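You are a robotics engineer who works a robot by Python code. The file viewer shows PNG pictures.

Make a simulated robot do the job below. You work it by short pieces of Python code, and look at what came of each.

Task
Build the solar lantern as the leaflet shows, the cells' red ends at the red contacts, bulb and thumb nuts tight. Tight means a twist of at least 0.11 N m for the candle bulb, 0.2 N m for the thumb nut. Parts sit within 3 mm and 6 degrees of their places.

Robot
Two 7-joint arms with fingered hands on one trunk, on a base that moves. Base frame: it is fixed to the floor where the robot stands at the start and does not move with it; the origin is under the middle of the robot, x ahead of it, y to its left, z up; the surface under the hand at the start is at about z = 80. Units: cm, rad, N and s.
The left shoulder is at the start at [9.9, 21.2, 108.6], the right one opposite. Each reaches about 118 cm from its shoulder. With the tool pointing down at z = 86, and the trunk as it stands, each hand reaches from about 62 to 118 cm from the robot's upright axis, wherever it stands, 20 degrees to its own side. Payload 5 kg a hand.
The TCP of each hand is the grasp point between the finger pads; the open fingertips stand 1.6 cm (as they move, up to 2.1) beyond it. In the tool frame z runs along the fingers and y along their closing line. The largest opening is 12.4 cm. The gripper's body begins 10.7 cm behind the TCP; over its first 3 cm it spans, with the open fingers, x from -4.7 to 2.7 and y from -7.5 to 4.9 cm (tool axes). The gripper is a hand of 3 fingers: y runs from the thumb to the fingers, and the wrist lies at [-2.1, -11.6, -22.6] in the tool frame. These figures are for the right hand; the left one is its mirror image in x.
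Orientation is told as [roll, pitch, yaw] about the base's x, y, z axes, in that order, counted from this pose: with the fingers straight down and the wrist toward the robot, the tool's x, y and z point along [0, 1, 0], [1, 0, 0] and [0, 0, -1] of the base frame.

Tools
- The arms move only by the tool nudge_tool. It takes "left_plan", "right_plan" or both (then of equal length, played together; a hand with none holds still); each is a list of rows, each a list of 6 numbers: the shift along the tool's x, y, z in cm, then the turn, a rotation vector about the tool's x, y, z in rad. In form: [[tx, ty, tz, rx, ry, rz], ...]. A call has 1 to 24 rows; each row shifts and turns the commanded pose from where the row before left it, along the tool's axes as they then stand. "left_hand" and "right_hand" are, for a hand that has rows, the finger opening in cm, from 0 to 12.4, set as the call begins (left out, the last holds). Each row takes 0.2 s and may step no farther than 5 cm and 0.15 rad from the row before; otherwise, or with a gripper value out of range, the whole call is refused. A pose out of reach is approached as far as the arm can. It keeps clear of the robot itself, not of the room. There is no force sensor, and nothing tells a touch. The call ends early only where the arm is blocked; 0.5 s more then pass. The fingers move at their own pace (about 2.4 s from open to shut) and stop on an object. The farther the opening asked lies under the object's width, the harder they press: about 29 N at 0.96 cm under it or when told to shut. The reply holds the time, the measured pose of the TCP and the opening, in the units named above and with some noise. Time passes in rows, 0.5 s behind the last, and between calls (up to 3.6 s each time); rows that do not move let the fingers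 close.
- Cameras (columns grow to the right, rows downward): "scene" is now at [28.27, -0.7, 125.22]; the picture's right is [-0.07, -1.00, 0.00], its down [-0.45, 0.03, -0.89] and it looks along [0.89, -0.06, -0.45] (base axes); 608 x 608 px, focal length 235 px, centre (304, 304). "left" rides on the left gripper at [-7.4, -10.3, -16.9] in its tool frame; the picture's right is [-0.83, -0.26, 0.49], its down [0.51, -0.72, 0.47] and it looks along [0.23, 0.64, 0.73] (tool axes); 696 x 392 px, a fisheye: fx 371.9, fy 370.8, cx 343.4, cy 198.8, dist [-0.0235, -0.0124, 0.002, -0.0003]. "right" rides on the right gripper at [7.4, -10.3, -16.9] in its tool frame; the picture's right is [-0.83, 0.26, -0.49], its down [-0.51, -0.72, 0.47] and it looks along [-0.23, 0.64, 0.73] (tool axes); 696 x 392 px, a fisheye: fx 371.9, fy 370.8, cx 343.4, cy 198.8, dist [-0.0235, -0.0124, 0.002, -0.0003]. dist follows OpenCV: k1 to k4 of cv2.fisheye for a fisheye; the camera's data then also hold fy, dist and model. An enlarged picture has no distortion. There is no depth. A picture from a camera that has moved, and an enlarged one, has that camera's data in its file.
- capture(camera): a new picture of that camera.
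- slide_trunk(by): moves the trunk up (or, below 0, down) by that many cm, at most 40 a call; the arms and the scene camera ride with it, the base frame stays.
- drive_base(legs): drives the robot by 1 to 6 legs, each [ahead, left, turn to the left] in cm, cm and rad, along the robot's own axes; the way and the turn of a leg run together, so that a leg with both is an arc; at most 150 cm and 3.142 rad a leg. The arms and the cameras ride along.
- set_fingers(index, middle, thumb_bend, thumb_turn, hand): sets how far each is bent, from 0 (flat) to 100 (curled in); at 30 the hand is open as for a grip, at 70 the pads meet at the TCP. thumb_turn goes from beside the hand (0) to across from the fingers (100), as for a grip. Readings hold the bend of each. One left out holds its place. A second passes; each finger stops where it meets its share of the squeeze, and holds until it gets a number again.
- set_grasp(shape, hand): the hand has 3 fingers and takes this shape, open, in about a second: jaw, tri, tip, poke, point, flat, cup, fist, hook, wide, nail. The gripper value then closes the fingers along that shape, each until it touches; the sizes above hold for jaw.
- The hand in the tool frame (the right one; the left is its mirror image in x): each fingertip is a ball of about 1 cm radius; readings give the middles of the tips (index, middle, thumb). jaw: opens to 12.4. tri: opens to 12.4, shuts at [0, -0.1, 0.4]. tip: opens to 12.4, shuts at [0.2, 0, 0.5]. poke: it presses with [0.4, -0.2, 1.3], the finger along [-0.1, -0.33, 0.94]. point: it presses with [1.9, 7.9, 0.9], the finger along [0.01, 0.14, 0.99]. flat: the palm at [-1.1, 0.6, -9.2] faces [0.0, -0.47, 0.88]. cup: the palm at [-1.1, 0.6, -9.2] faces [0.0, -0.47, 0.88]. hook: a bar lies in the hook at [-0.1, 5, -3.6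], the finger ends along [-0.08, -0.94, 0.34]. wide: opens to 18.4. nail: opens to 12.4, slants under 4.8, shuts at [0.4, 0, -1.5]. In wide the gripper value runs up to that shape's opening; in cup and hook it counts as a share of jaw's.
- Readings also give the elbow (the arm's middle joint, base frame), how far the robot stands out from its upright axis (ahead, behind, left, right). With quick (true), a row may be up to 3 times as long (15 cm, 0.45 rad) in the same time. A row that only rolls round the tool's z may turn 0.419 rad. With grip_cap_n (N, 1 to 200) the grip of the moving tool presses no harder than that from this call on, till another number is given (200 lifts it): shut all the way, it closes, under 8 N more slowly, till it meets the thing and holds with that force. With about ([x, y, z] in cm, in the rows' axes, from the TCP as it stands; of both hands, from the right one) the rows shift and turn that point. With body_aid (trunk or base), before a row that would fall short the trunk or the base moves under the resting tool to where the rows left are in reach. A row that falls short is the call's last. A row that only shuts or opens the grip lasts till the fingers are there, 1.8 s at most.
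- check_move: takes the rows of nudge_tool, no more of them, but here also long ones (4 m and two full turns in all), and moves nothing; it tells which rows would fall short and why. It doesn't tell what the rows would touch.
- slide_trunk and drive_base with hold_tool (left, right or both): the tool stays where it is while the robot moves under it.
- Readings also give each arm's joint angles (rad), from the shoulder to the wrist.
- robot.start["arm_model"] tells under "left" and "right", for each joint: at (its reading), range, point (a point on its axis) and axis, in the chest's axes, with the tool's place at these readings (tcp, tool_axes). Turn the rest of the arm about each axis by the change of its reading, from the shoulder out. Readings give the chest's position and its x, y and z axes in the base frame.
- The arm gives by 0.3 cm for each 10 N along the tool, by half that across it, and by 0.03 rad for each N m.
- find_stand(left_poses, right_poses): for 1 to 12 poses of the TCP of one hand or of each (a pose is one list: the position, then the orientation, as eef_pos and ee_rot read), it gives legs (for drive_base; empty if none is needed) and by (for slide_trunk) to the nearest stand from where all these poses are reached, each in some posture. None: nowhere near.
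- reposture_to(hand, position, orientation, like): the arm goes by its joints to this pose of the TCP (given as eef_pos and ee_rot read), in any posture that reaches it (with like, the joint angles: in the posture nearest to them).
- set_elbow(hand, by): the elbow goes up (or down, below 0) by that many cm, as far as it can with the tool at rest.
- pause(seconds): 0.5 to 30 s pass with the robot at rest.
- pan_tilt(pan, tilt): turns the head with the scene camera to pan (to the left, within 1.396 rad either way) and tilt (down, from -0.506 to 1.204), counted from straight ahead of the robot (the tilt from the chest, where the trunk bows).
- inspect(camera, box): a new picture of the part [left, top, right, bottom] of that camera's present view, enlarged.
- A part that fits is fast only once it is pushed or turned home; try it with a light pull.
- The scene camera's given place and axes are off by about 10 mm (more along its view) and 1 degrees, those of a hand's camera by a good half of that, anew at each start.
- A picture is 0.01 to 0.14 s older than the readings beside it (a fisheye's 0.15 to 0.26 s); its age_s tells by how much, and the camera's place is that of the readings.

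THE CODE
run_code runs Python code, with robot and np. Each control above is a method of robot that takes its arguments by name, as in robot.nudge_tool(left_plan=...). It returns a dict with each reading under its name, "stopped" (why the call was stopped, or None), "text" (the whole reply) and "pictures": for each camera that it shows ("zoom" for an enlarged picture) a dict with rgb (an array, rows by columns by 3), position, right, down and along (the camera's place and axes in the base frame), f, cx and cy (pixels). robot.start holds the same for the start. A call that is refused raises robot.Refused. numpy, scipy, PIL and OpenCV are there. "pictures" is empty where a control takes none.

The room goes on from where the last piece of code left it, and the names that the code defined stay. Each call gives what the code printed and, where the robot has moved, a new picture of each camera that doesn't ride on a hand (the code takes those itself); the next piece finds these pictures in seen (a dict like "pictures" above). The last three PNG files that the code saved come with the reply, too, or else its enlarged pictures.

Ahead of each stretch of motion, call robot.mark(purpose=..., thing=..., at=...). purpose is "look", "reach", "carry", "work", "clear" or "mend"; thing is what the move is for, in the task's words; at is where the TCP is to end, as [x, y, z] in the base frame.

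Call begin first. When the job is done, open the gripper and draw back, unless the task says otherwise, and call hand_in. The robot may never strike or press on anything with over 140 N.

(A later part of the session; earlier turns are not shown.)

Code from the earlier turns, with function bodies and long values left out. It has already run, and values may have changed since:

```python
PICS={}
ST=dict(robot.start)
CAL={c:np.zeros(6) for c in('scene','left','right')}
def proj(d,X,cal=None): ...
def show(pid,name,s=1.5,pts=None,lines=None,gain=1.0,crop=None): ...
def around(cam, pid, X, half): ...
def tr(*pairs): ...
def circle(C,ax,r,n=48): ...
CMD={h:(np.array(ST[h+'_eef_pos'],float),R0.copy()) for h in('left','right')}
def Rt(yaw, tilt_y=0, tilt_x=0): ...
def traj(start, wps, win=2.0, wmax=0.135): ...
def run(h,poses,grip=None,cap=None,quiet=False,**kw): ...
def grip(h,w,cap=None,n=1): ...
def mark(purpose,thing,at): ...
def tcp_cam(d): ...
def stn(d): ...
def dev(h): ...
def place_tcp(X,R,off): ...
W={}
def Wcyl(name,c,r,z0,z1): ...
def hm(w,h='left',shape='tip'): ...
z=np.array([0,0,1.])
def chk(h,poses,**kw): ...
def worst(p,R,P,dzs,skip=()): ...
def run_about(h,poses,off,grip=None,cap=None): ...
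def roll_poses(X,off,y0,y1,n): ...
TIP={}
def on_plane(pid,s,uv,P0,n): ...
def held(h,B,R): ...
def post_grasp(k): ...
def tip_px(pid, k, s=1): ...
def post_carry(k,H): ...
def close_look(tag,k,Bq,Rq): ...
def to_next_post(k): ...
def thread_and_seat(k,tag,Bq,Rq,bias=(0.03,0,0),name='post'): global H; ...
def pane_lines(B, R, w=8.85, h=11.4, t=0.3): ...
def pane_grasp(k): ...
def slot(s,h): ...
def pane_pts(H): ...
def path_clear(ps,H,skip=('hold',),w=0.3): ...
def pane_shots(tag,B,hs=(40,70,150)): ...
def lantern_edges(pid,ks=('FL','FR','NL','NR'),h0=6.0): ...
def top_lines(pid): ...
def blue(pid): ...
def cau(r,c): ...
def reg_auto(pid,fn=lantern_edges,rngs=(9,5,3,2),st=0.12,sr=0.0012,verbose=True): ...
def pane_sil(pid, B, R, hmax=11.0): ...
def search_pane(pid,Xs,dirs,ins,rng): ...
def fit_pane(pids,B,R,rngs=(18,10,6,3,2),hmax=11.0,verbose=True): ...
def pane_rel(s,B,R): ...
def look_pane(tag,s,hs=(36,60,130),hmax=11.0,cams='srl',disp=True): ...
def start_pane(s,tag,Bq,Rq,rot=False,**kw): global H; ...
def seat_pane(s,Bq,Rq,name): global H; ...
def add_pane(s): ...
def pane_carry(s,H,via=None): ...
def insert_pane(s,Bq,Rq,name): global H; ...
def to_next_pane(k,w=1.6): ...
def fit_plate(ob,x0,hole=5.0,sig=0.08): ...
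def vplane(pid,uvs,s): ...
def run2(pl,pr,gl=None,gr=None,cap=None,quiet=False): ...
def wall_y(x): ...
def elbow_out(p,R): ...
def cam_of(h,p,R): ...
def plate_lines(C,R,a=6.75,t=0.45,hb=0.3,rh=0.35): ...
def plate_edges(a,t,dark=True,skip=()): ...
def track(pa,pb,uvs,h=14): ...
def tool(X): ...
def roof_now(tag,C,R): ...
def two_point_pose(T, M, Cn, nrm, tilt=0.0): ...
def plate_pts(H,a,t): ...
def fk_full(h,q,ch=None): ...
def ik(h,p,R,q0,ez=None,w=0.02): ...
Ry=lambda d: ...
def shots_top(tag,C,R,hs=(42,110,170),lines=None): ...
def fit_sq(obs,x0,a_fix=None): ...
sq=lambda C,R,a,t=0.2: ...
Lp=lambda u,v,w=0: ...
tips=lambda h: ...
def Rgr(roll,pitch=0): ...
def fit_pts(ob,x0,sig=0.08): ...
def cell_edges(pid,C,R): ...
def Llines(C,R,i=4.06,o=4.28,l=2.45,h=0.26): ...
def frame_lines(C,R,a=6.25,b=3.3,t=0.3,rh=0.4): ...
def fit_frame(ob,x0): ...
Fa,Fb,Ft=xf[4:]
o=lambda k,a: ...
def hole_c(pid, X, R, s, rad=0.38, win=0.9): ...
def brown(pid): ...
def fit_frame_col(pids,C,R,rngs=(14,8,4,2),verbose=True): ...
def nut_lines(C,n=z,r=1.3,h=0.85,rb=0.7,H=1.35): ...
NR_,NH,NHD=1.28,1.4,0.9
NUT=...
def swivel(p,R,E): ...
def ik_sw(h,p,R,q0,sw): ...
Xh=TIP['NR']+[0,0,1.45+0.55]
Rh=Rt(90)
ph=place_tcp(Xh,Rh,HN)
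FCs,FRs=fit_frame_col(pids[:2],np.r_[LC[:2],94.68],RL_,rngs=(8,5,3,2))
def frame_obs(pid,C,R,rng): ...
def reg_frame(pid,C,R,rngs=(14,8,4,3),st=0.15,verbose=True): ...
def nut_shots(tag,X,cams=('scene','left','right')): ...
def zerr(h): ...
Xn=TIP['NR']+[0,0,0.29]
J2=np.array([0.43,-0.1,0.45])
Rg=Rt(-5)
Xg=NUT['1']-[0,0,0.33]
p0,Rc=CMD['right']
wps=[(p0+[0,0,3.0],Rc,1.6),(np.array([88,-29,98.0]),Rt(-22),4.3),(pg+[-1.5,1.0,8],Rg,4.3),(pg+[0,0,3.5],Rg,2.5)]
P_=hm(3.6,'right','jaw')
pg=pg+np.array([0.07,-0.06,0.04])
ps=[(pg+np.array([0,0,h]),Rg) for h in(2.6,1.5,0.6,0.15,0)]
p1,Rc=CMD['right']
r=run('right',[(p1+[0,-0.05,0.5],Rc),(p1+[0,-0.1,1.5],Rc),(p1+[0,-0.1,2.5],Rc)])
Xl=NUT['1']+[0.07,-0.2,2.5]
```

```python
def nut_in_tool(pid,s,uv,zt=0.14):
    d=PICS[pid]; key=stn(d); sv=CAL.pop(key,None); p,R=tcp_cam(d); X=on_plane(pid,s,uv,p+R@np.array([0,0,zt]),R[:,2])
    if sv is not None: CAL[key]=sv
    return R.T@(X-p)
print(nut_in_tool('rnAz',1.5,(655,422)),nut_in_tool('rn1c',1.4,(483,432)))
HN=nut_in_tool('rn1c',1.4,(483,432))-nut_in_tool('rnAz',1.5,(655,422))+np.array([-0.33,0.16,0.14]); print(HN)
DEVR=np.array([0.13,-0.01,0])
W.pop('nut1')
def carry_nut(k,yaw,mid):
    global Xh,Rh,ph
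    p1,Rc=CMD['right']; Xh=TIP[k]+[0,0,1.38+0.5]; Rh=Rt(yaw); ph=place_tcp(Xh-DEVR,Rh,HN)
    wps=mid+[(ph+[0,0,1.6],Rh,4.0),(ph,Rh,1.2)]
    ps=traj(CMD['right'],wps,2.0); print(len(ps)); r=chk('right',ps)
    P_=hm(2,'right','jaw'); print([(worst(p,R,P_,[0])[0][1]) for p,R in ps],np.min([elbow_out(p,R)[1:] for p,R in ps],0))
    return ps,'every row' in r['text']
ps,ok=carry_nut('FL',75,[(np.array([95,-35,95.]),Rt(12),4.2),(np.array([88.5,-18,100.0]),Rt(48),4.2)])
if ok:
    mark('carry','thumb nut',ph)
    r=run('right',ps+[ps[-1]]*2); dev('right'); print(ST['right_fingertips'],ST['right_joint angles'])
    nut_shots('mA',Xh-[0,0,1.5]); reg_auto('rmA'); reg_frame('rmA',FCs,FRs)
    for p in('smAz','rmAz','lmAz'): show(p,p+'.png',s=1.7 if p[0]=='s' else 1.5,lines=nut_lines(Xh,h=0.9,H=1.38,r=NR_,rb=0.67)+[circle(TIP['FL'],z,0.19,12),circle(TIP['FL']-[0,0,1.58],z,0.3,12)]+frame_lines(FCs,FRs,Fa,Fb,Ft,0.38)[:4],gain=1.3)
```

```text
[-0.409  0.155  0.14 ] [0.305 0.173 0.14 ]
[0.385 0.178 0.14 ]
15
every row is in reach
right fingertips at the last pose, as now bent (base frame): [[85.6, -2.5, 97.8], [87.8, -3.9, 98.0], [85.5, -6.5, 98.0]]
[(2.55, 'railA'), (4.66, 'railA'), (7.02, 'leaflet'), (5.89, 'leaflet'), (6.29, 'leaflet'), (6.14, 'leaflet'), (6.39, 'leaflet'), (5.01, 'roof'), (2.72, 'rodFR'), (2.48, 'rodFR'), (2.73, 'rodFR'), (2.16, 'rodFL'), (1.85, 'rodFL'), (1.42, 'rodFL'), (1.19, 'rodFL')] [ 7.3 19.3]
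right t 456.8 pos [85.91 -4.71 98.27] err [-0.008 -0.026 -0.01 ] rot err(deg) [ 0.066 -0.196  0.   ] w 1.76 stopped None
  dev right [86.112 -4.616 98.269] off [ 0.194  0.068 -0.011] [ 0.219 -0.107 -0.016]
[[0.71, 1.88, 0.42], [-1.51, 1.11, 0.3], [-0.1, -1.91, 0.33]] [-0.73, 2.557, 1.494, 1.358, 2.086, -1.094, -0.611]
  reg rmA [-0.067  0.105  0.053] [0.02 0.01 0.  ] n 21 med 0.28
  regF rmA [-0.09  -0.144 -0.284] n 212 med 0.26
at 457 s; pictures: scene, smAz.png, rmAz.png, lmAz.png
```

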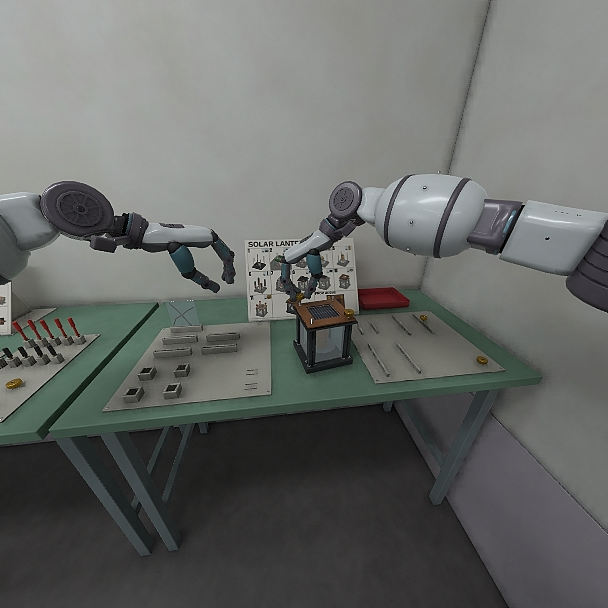

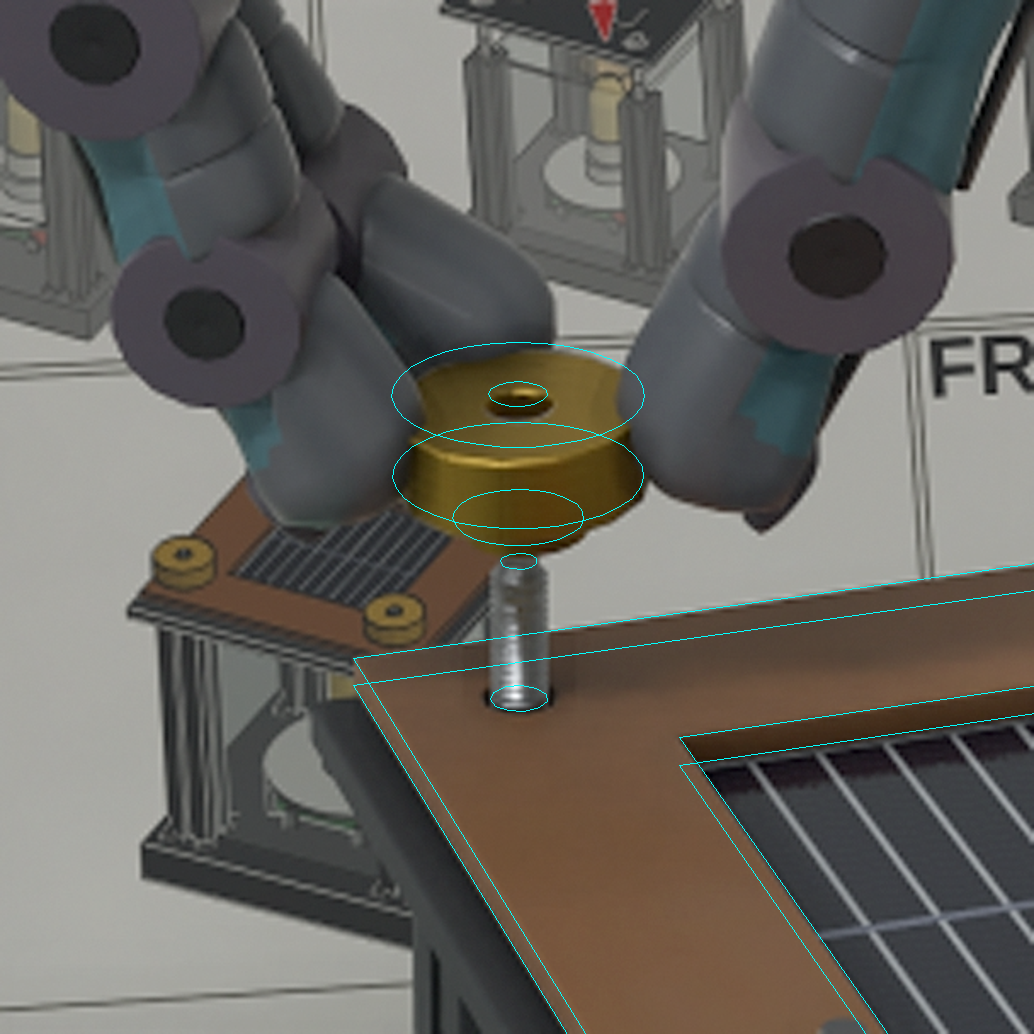

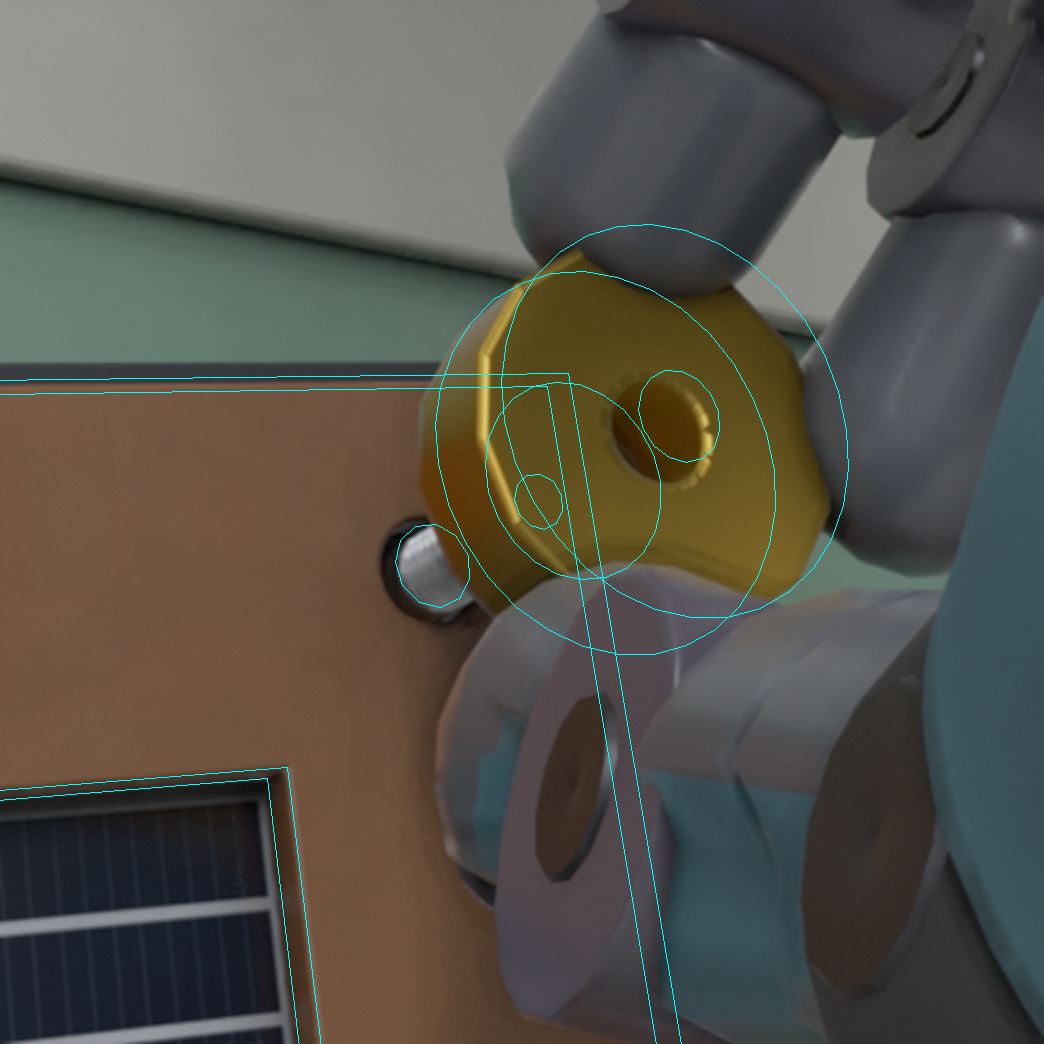

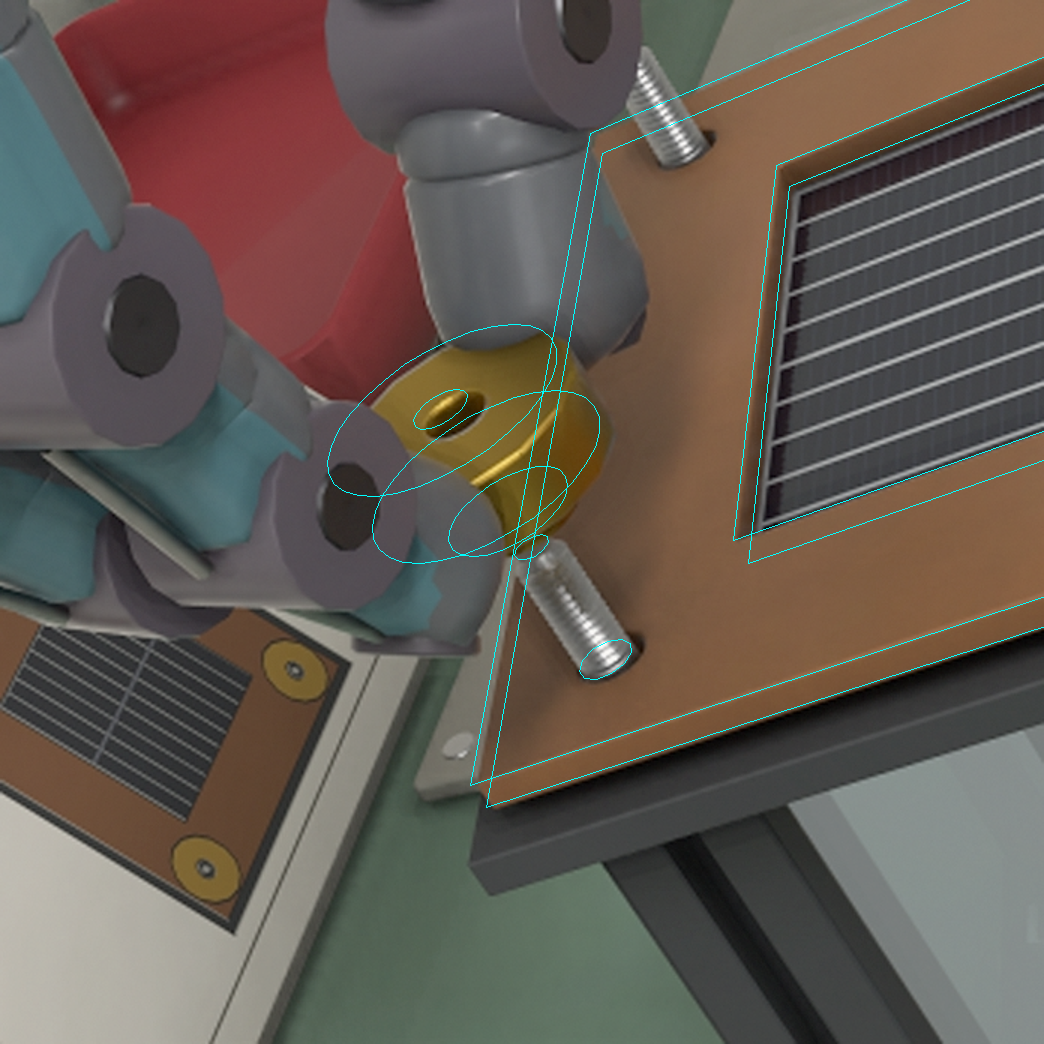

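```python
X,e=tr(('smAz',1.7,(520,401)),('lmAz',1.5,(455,417)),('rmAz',1.5,(659,430))); print(X-TIP['FL'],e)
X,e=tr(('smAz',1.7,(520,401)),('lmAz',1.5,(455,417))); print(X-TIP['FL'],e)
def brass(pid):
    a=PICS[pid]['rgb'].astype(float); return (a[...,1]-a[...,2])/(a.sum(-1)+20)
for p,s in(('smAz',1.7),('lmAz',1.5),('rmAz',1.5)):
    q=proj(p,X-[0,0,0.8]); hw={'s':110,'l':130,'r':190}[p[0]]; cr=(int(q[0]-hw),int(q[1]-hw),int(q[0]+hw),int(q[1]+hw))
    show(p,p+'.png',s=450/hw,lines=nut_lines(X,h=0.9,H=1.38,r=NR_,rb=0.67),gain=1.7,crop=cr)
```

```text
[-0.066 -0.035  1.774] [0.063 0.035 0.042]
[-0.091  0.001  1.805] [0.043 0.043]
at 457 s; pictures: smAz.png, lmAz.png, rmAz.png
```

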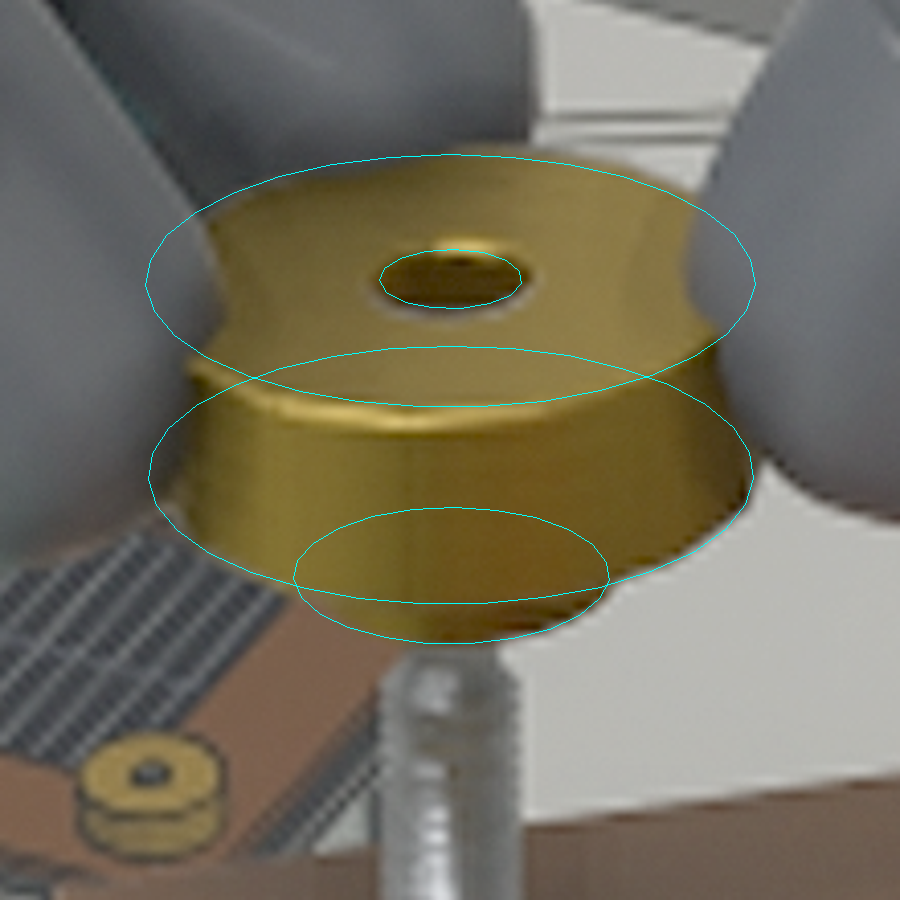

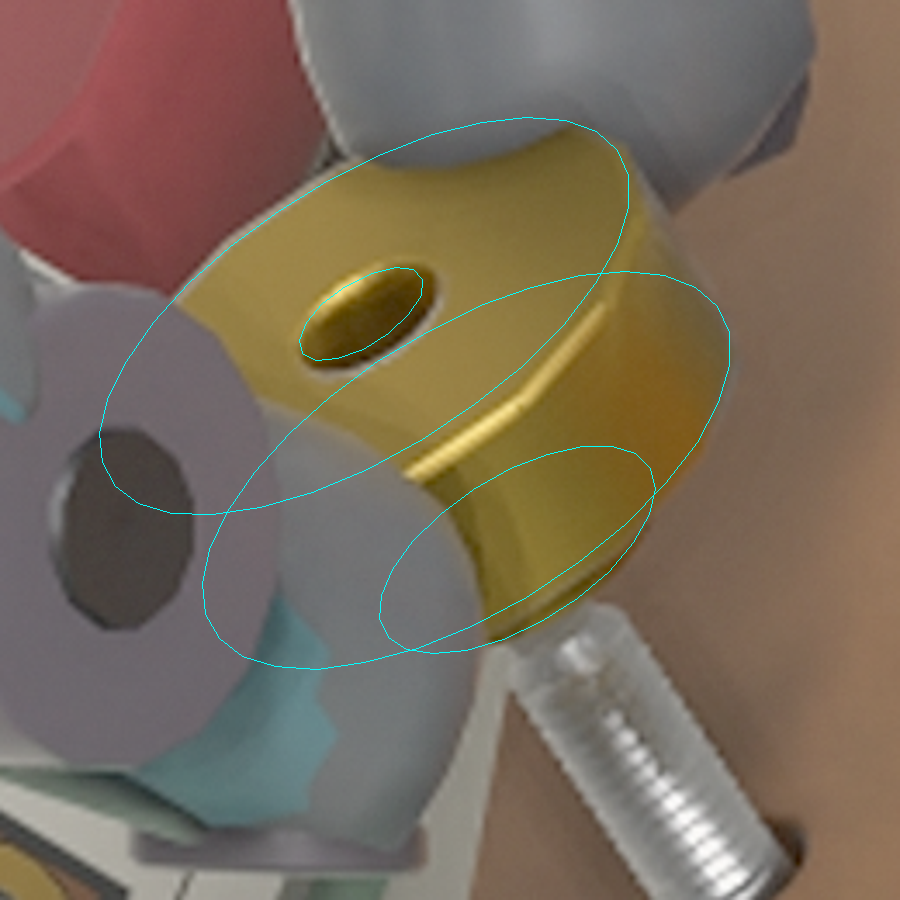

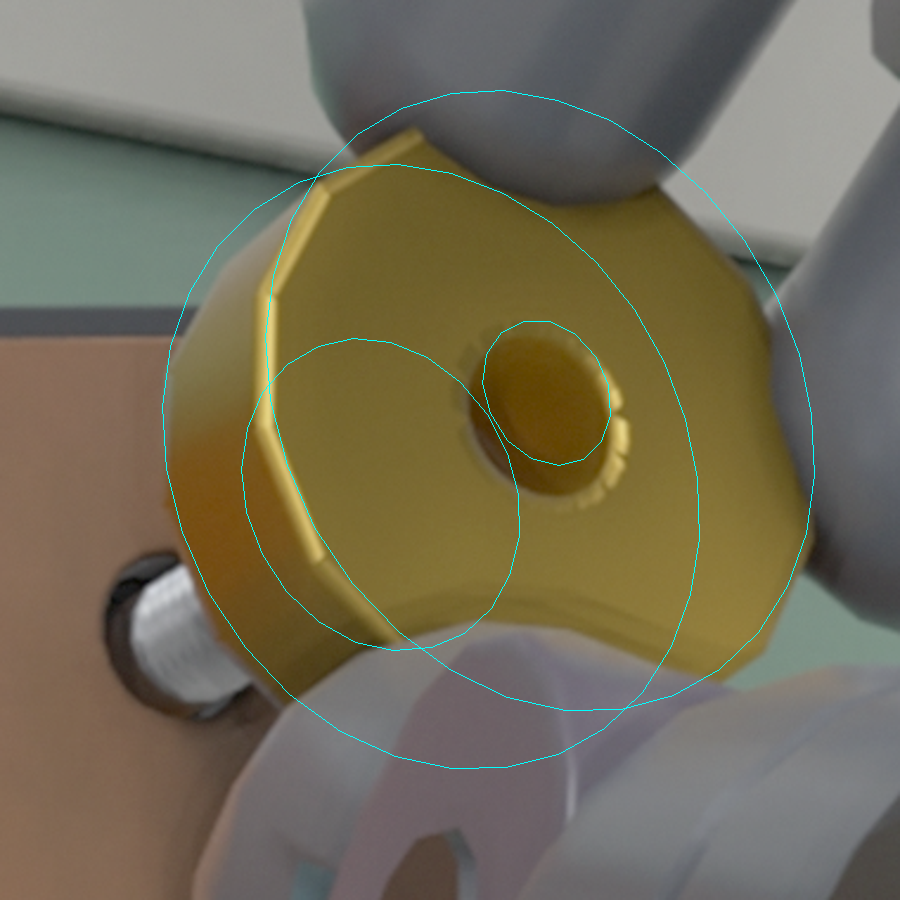

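```python
def seat_nut(k,d,htop,yaw0,yaw1):
    p0,Rc=CMD['right']; d=np.array([d[0],d[1],0.]); h1=htop-1.38+0.33
    ps=[(p0+d+np.array([0,0,-h1*s]),Rc) for s in(0.15,0.45,0.75,1.0)]
    mark('carry','thumb nut',p0+d-[0,0,htop-0.22])
    run('right',ps+[ps[-1]],quiet=True); e=zerr('right'); print('entered',e,ST['right_fingertips'])
    if e.mean()>0.12: return False
    h2=htop-0.22
    ps=[(p0+d+np.array([0,0,-(h1+(h2-h1)*s)]),Rc) for s in(0.4,0.8,1.0)]
    run('right',ps+[ps[-1]],quiet=True); e=zerr('right'); print('at thread',e,ST['right_fingertips'])
    return e.mean()<0.2
ok=seat_nut('FL',(0.05,0.04),1.79,75,2); print(ok)
nut_shots('mB',TIP['FL']+[0,0,0.3],cams=('scene','left','right'))
for p in('smBz','lmBz','rmBz'): show(p,p+'.png',s=1.7 if p[0]=='s' else 1.5,lines=nut_lines(TIP['FL']+[0,0,0.29],h=0.9,H=1.38,r=NR_,rb=0.67),gain=1.3)
```

```text
entered [ 0.063  0.05  -0.002] [[0.91, 1.87, 0.53], [-1.52, 1.17, 0.25], [0.05, -1.9, 0.31]]
at thread [0.004 0.09  0.105] [[0.8, 1.9, 0.51], [-1.54, 1.09, 0.22], [0.09, -1.83, 0.38]]
True
at 459 s; pictures: scene, smBz.png, lmBz.png, rmBz.png
```

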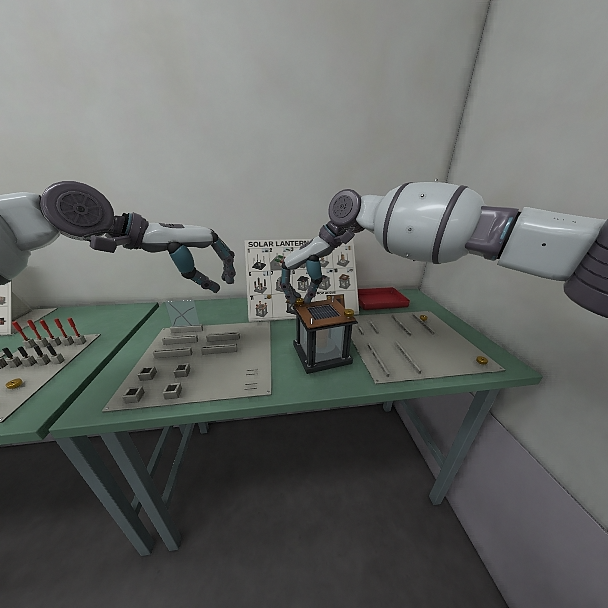

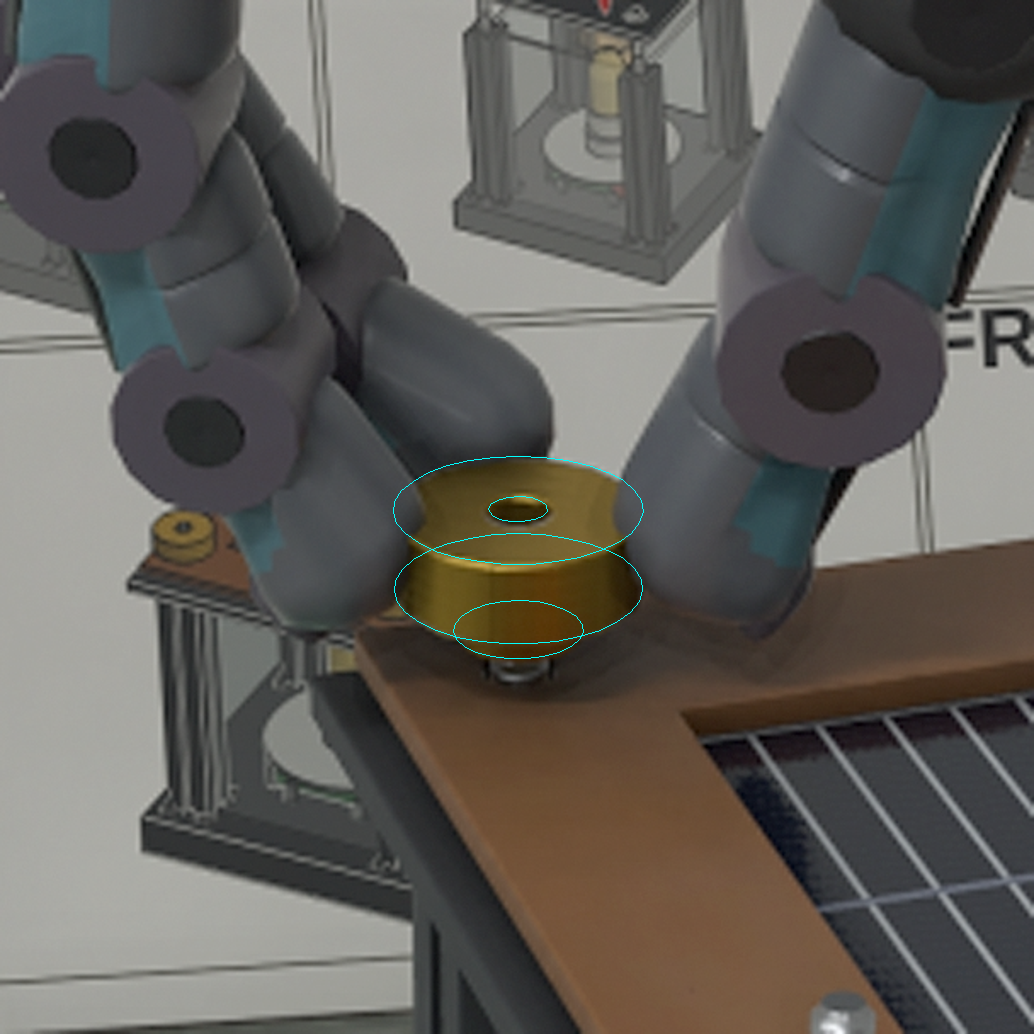

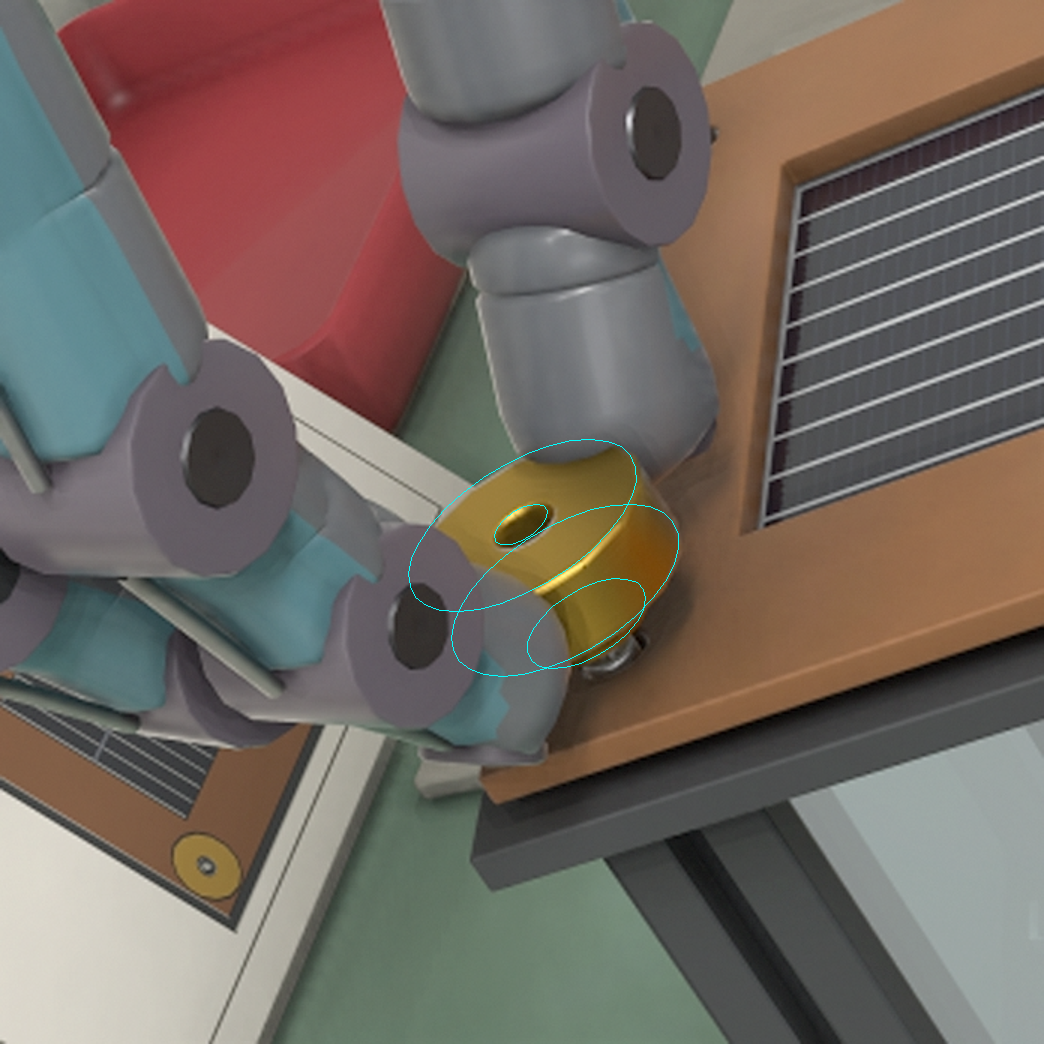

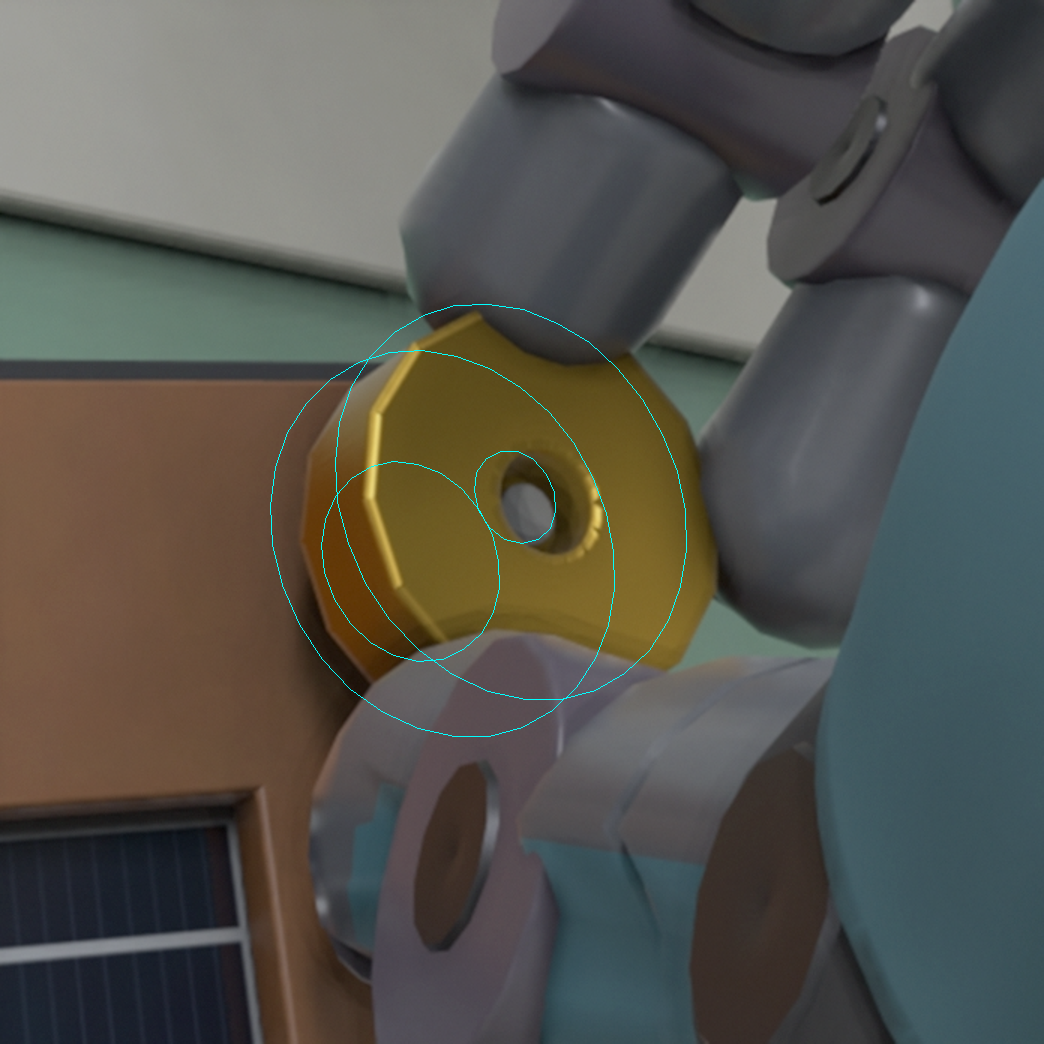

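```python
def start_turn(y0,y1,off):
    p0,Rc=CMD['right']; off=np.array([off[0],off[1],0.]); Xc=p0+Rc@off; n=int(np.ceil(np.radians(abs(y1-y0))/0.172))+1
    ps=roll_poses(Xc,off,y0,y1,n); r=chk('right',ps)
    if 'every row' not in r['text']: return False
    mark('work','thumb nut',ps[-1][0]); run_about('right',ps,off); print(zerr('right'),ST['right_fingertips']); return True
def to_nut(k,yaw,off,mid,hover=3.5):
    global Rg,pg
    Rg=Rt(yaw); Xg=NUT[k]-[0,0,0.38]; pg=place_tcp(Xg,Rg,off)-np.array([0.08,0,0]); print(pg,worst(pg+[0.08,0,0],Rg,hm(3.6,'right','jaw'),[0,0.5,1,2]))
    p0,Rc=CMD['right']
    wps=[(p0+[0,0,3.2],Rc,1.6)]+mid+[(pg+[-1.0,1.0,8],Rg,4.3),(pg+[0,0,hover],Rg,2.5)]
    ps=traj(CMD['right'],wps,2.0); print(len(ps)); r=chk('right',ps+[(pg,Rg)])
    P_=hm(3.6,'right','jaw'); print([(worst(p,R,P_,[0])[0][1]) for p,R in ps],np.min([elbow_out(p,R)[1:] for p,R in ps+[(pg,Rg)]],0))
    return ps,'every row' in r['text']
if start_turn(75,6,(0.38,0.16)):
    Wcyl('nutOnFL',TIP['FL'],NR_,94.7,96.55)
    p0,Rc=CMD['right']
    ps,ok=to_nut('3',-5,J2,[(np.array([90,-22,99.6]),Rt(3),4.3)])
    if ok:
        mark('clear','thumb nut',p0+[0,0,3]); r=grip('right',3.8,None,1)
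        mark('reach','thumb nut',pg)
        r=run('right',ps+[ps[-1]]); dev('right'); print(ST['right_elbow'],ST['right_joint angles'],ST['stands out'])
        around('right','rn3',NUT['3'],70); around('scene','sn3',NUT['3']+[0,0,1],14)
        ln=nut_lines(NUT['3'],h=0.9,H=1.4,r=NR_)
        show('rn3','a.png',s=1.5,lines=ln,gain=1.3); show('sn3','b.png',s=1.7,lines=ln,gain=1.3)
```

```text
every row is in reach
right fingertips at the last pose, as now bent (base frame): [[87.4, -3.8, 96.3], [86.8, -6.2, 96.5], [83.7, -4.9, 96.4]]
right t 461.6 pos [85.64 -4.84 96.78] err [ 0.117 -0.054  0.07 ] rot err(deg) [ 0.321 -0.312 -0.098] w 1.79 stopped None
[-0.124  0.07   0.143] [[0.82, 2.0, 0.58], [-1.66, 1.05, 0.19], [0.0, -1.9, 0.31]]
[ 98.932 -51.127  82.1  ] [('ttip', (0.39, 'nut3')), ('tdist', (0.51, 'nut3')), ('itip', (0.67, 'nut3'))]
18
every row is in reach
right fingertips at the last pose, as now bent (base frame): [[101.0, -50.5, 81.6], [99.9, -52.8, 81.9], [97.1, -51.0, 81.8]]
[(0.35, 'nutOnFL'), (0.79, 'nutOnFL'), (1.79, 'nutOnFL'), (3.22, 'nutOnFL'), (2.63, 'rodFR'), (3.16, 'rodFR'), (4.82, 'roof'), (7.58, 'roof'), (7.55, 'leaflet'), (6.77, 'leaflet'), (7.18, 'leaflet'), (9.28, 'leaflet'), (9.64, 'railA'), (7.99, 'nut3'), (6.39, 'nut3'), (4.49, 'nut3'), (2.96, 'nut3'), (2.41, 'nut3')] [ 5.9 10.5]
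right t 463.1 pos [85.62 -4.88 96.8 ] err [ 0.097 -0.094  0.09 ] rot err(deg) [-0.051 -0.063  0.073] w 3.64 stopped None
  tips [[0.92, 2.88, 0.56], [-1.6, 2.79, 0.49], [-0.14, -3.02, 0.36]] bend [58.0, 58.0, 58.0, 100.0]
right t 467.4 pos [ 98.96 -51.24  85.69] err [ 0.028 -0.113  0.09 ] rot err(deg) [-0.114  0.01  -0.271] w 3.7 stopped None
  dev right [ 99.001 -51.249  85.609] off [ 0.069 -0.122  0.009] [-0.144 -0.045 -0.05 ]
[43.23, -55.23, 112.45] [-0.782, 2.274, 1.258, 1.045, 1.559, -0.834, 0.326] [106.5, 29.7, 68.9, 64.8]
at 467 s; pictures: scene, a.png, b.png
```

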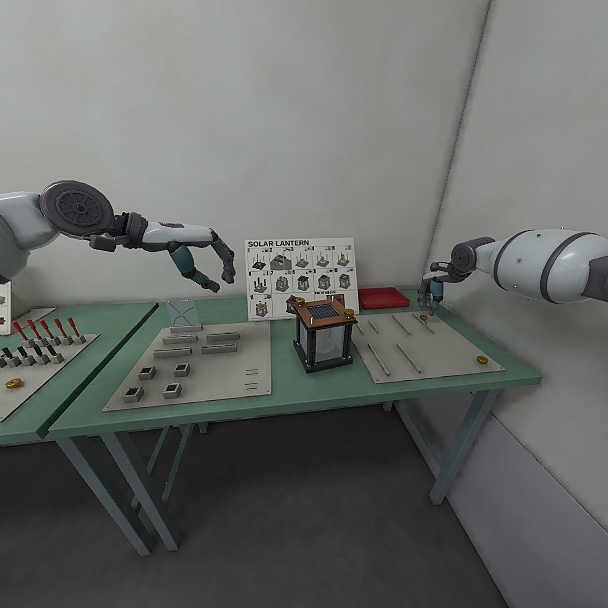

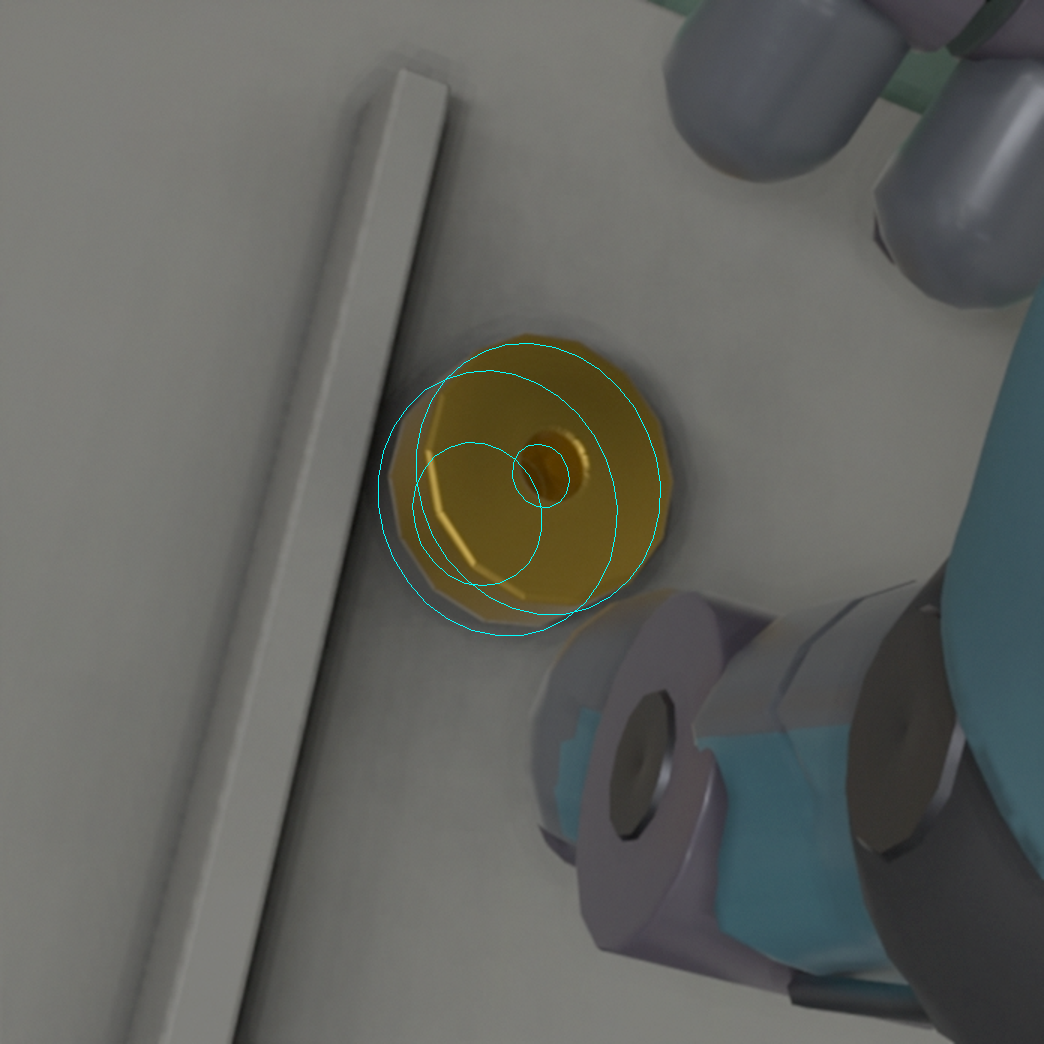

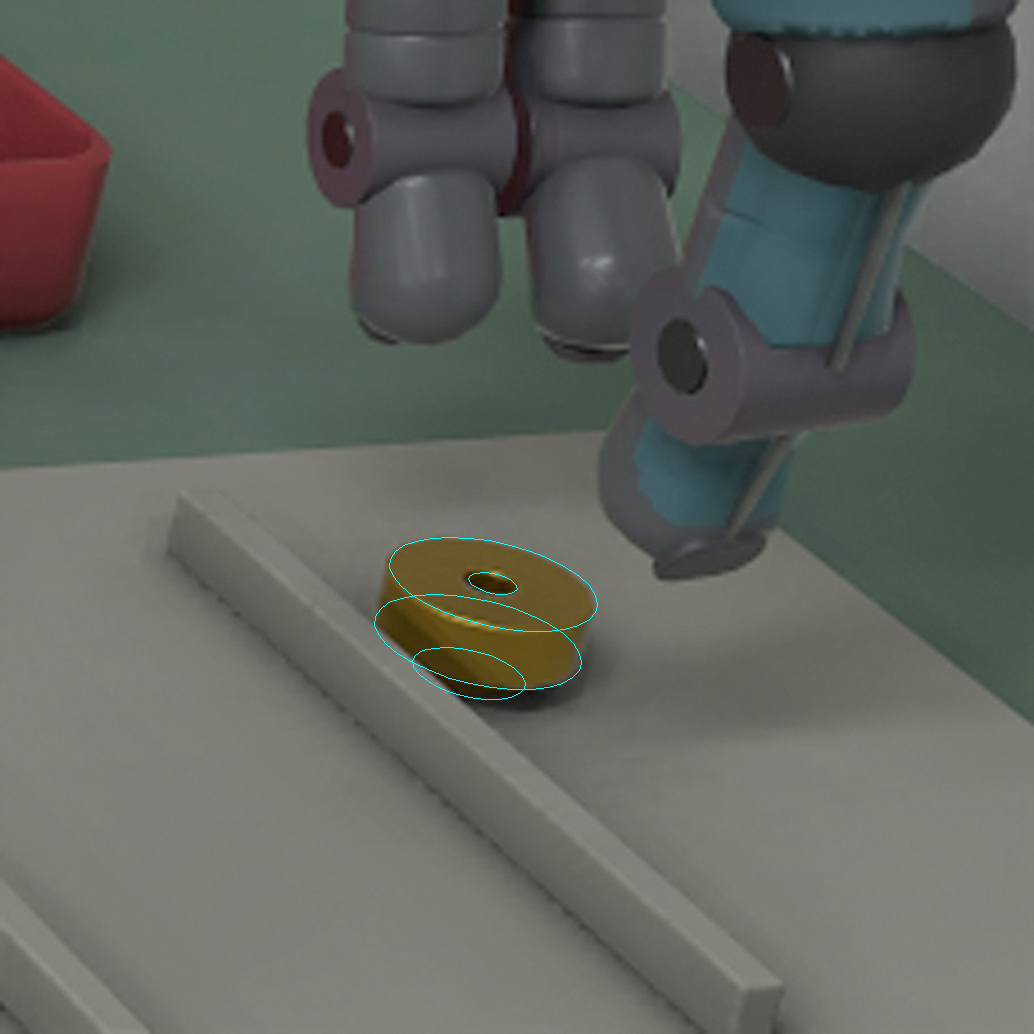

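```python
pg=pg+np.array([0.08,0.03,0.0])
ps=[(pg+np.array([0,0,h]),Rg) for h in(2.6,1.5,0.6,0.15,0)]
r=run('right',ps); dev('right'); print(tips('right'))
r=grip('right',0.8,15,3)
p1,Rc=CMD['right']; mark('carry','thumb nut',p1+[0,0,2.5])
r=run('right',[(p1+[0,0,0.5],Rc),(p1+[0,0,1.5],Rc),(p1+[0,0,2.5],Rc)]); print(ST['right_fingertips'])
Xl=NUT['3']+[0.1,-0.1,2.5]
around('right','rn3c',Xl,55); show('rn3c','a.png',s=1.4,lines=nut_lines(Xl,h=0.9,H=1.38,r=NR_,rb=0.67),gain=1.4)
around('scene','sn3c',Xl,12); show('sn3c','b.png',s=1.5,lines=nut_lines(Xl,h=0.9,H=1.38,r=NR_,rb=0.67),gain=1.4)
```

```text
right t 468.5 pos [ 99.17 -51.15  82.17] err [ 0.158 -0.053  0.07 ] rot err(deg) [-0.114  0.01  -0.271] w 3.7 stopped None
  dev right [ 99.032 -51.151  82.19 ] off [ 0.02  -0.054  0.09 ] [-0.096 -0.097 -0.148]
{'i': array([101.961, -50.432,  81.54 ]), 'm': array([101.652, -52.934,  81.61 ]), 't': array([ 96.093, -50.842,  81.66 ])}
right t 469.9 pos [ 99.16 -51.17  82.13] err [ 0.148 -0.073  0.03 ] rot err(deg) [-0.124 -0.104 -0.271] w 1.83 stopped None
  tips [[0.85, 2.08, 0.49], [-1.64, 1.41, 0.36], [-0.19, -1.71, 0.25]] bend [63.0, 69.0, 64.0, 100.0]
right t 470.9 pos [ 98.94 -51.13  84.71] err [-0.072 -0.033  0.11 ] rot err(deg) [-0.124 -0.104 -0.271] w 1.77 stopped None
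[[0.85, 2.08, 0.49], [-1.55, 1.33, 0.31], [-0.1, -1.78, 0.36]]
at 471 s; pictures: scene, a.png, b.png
```

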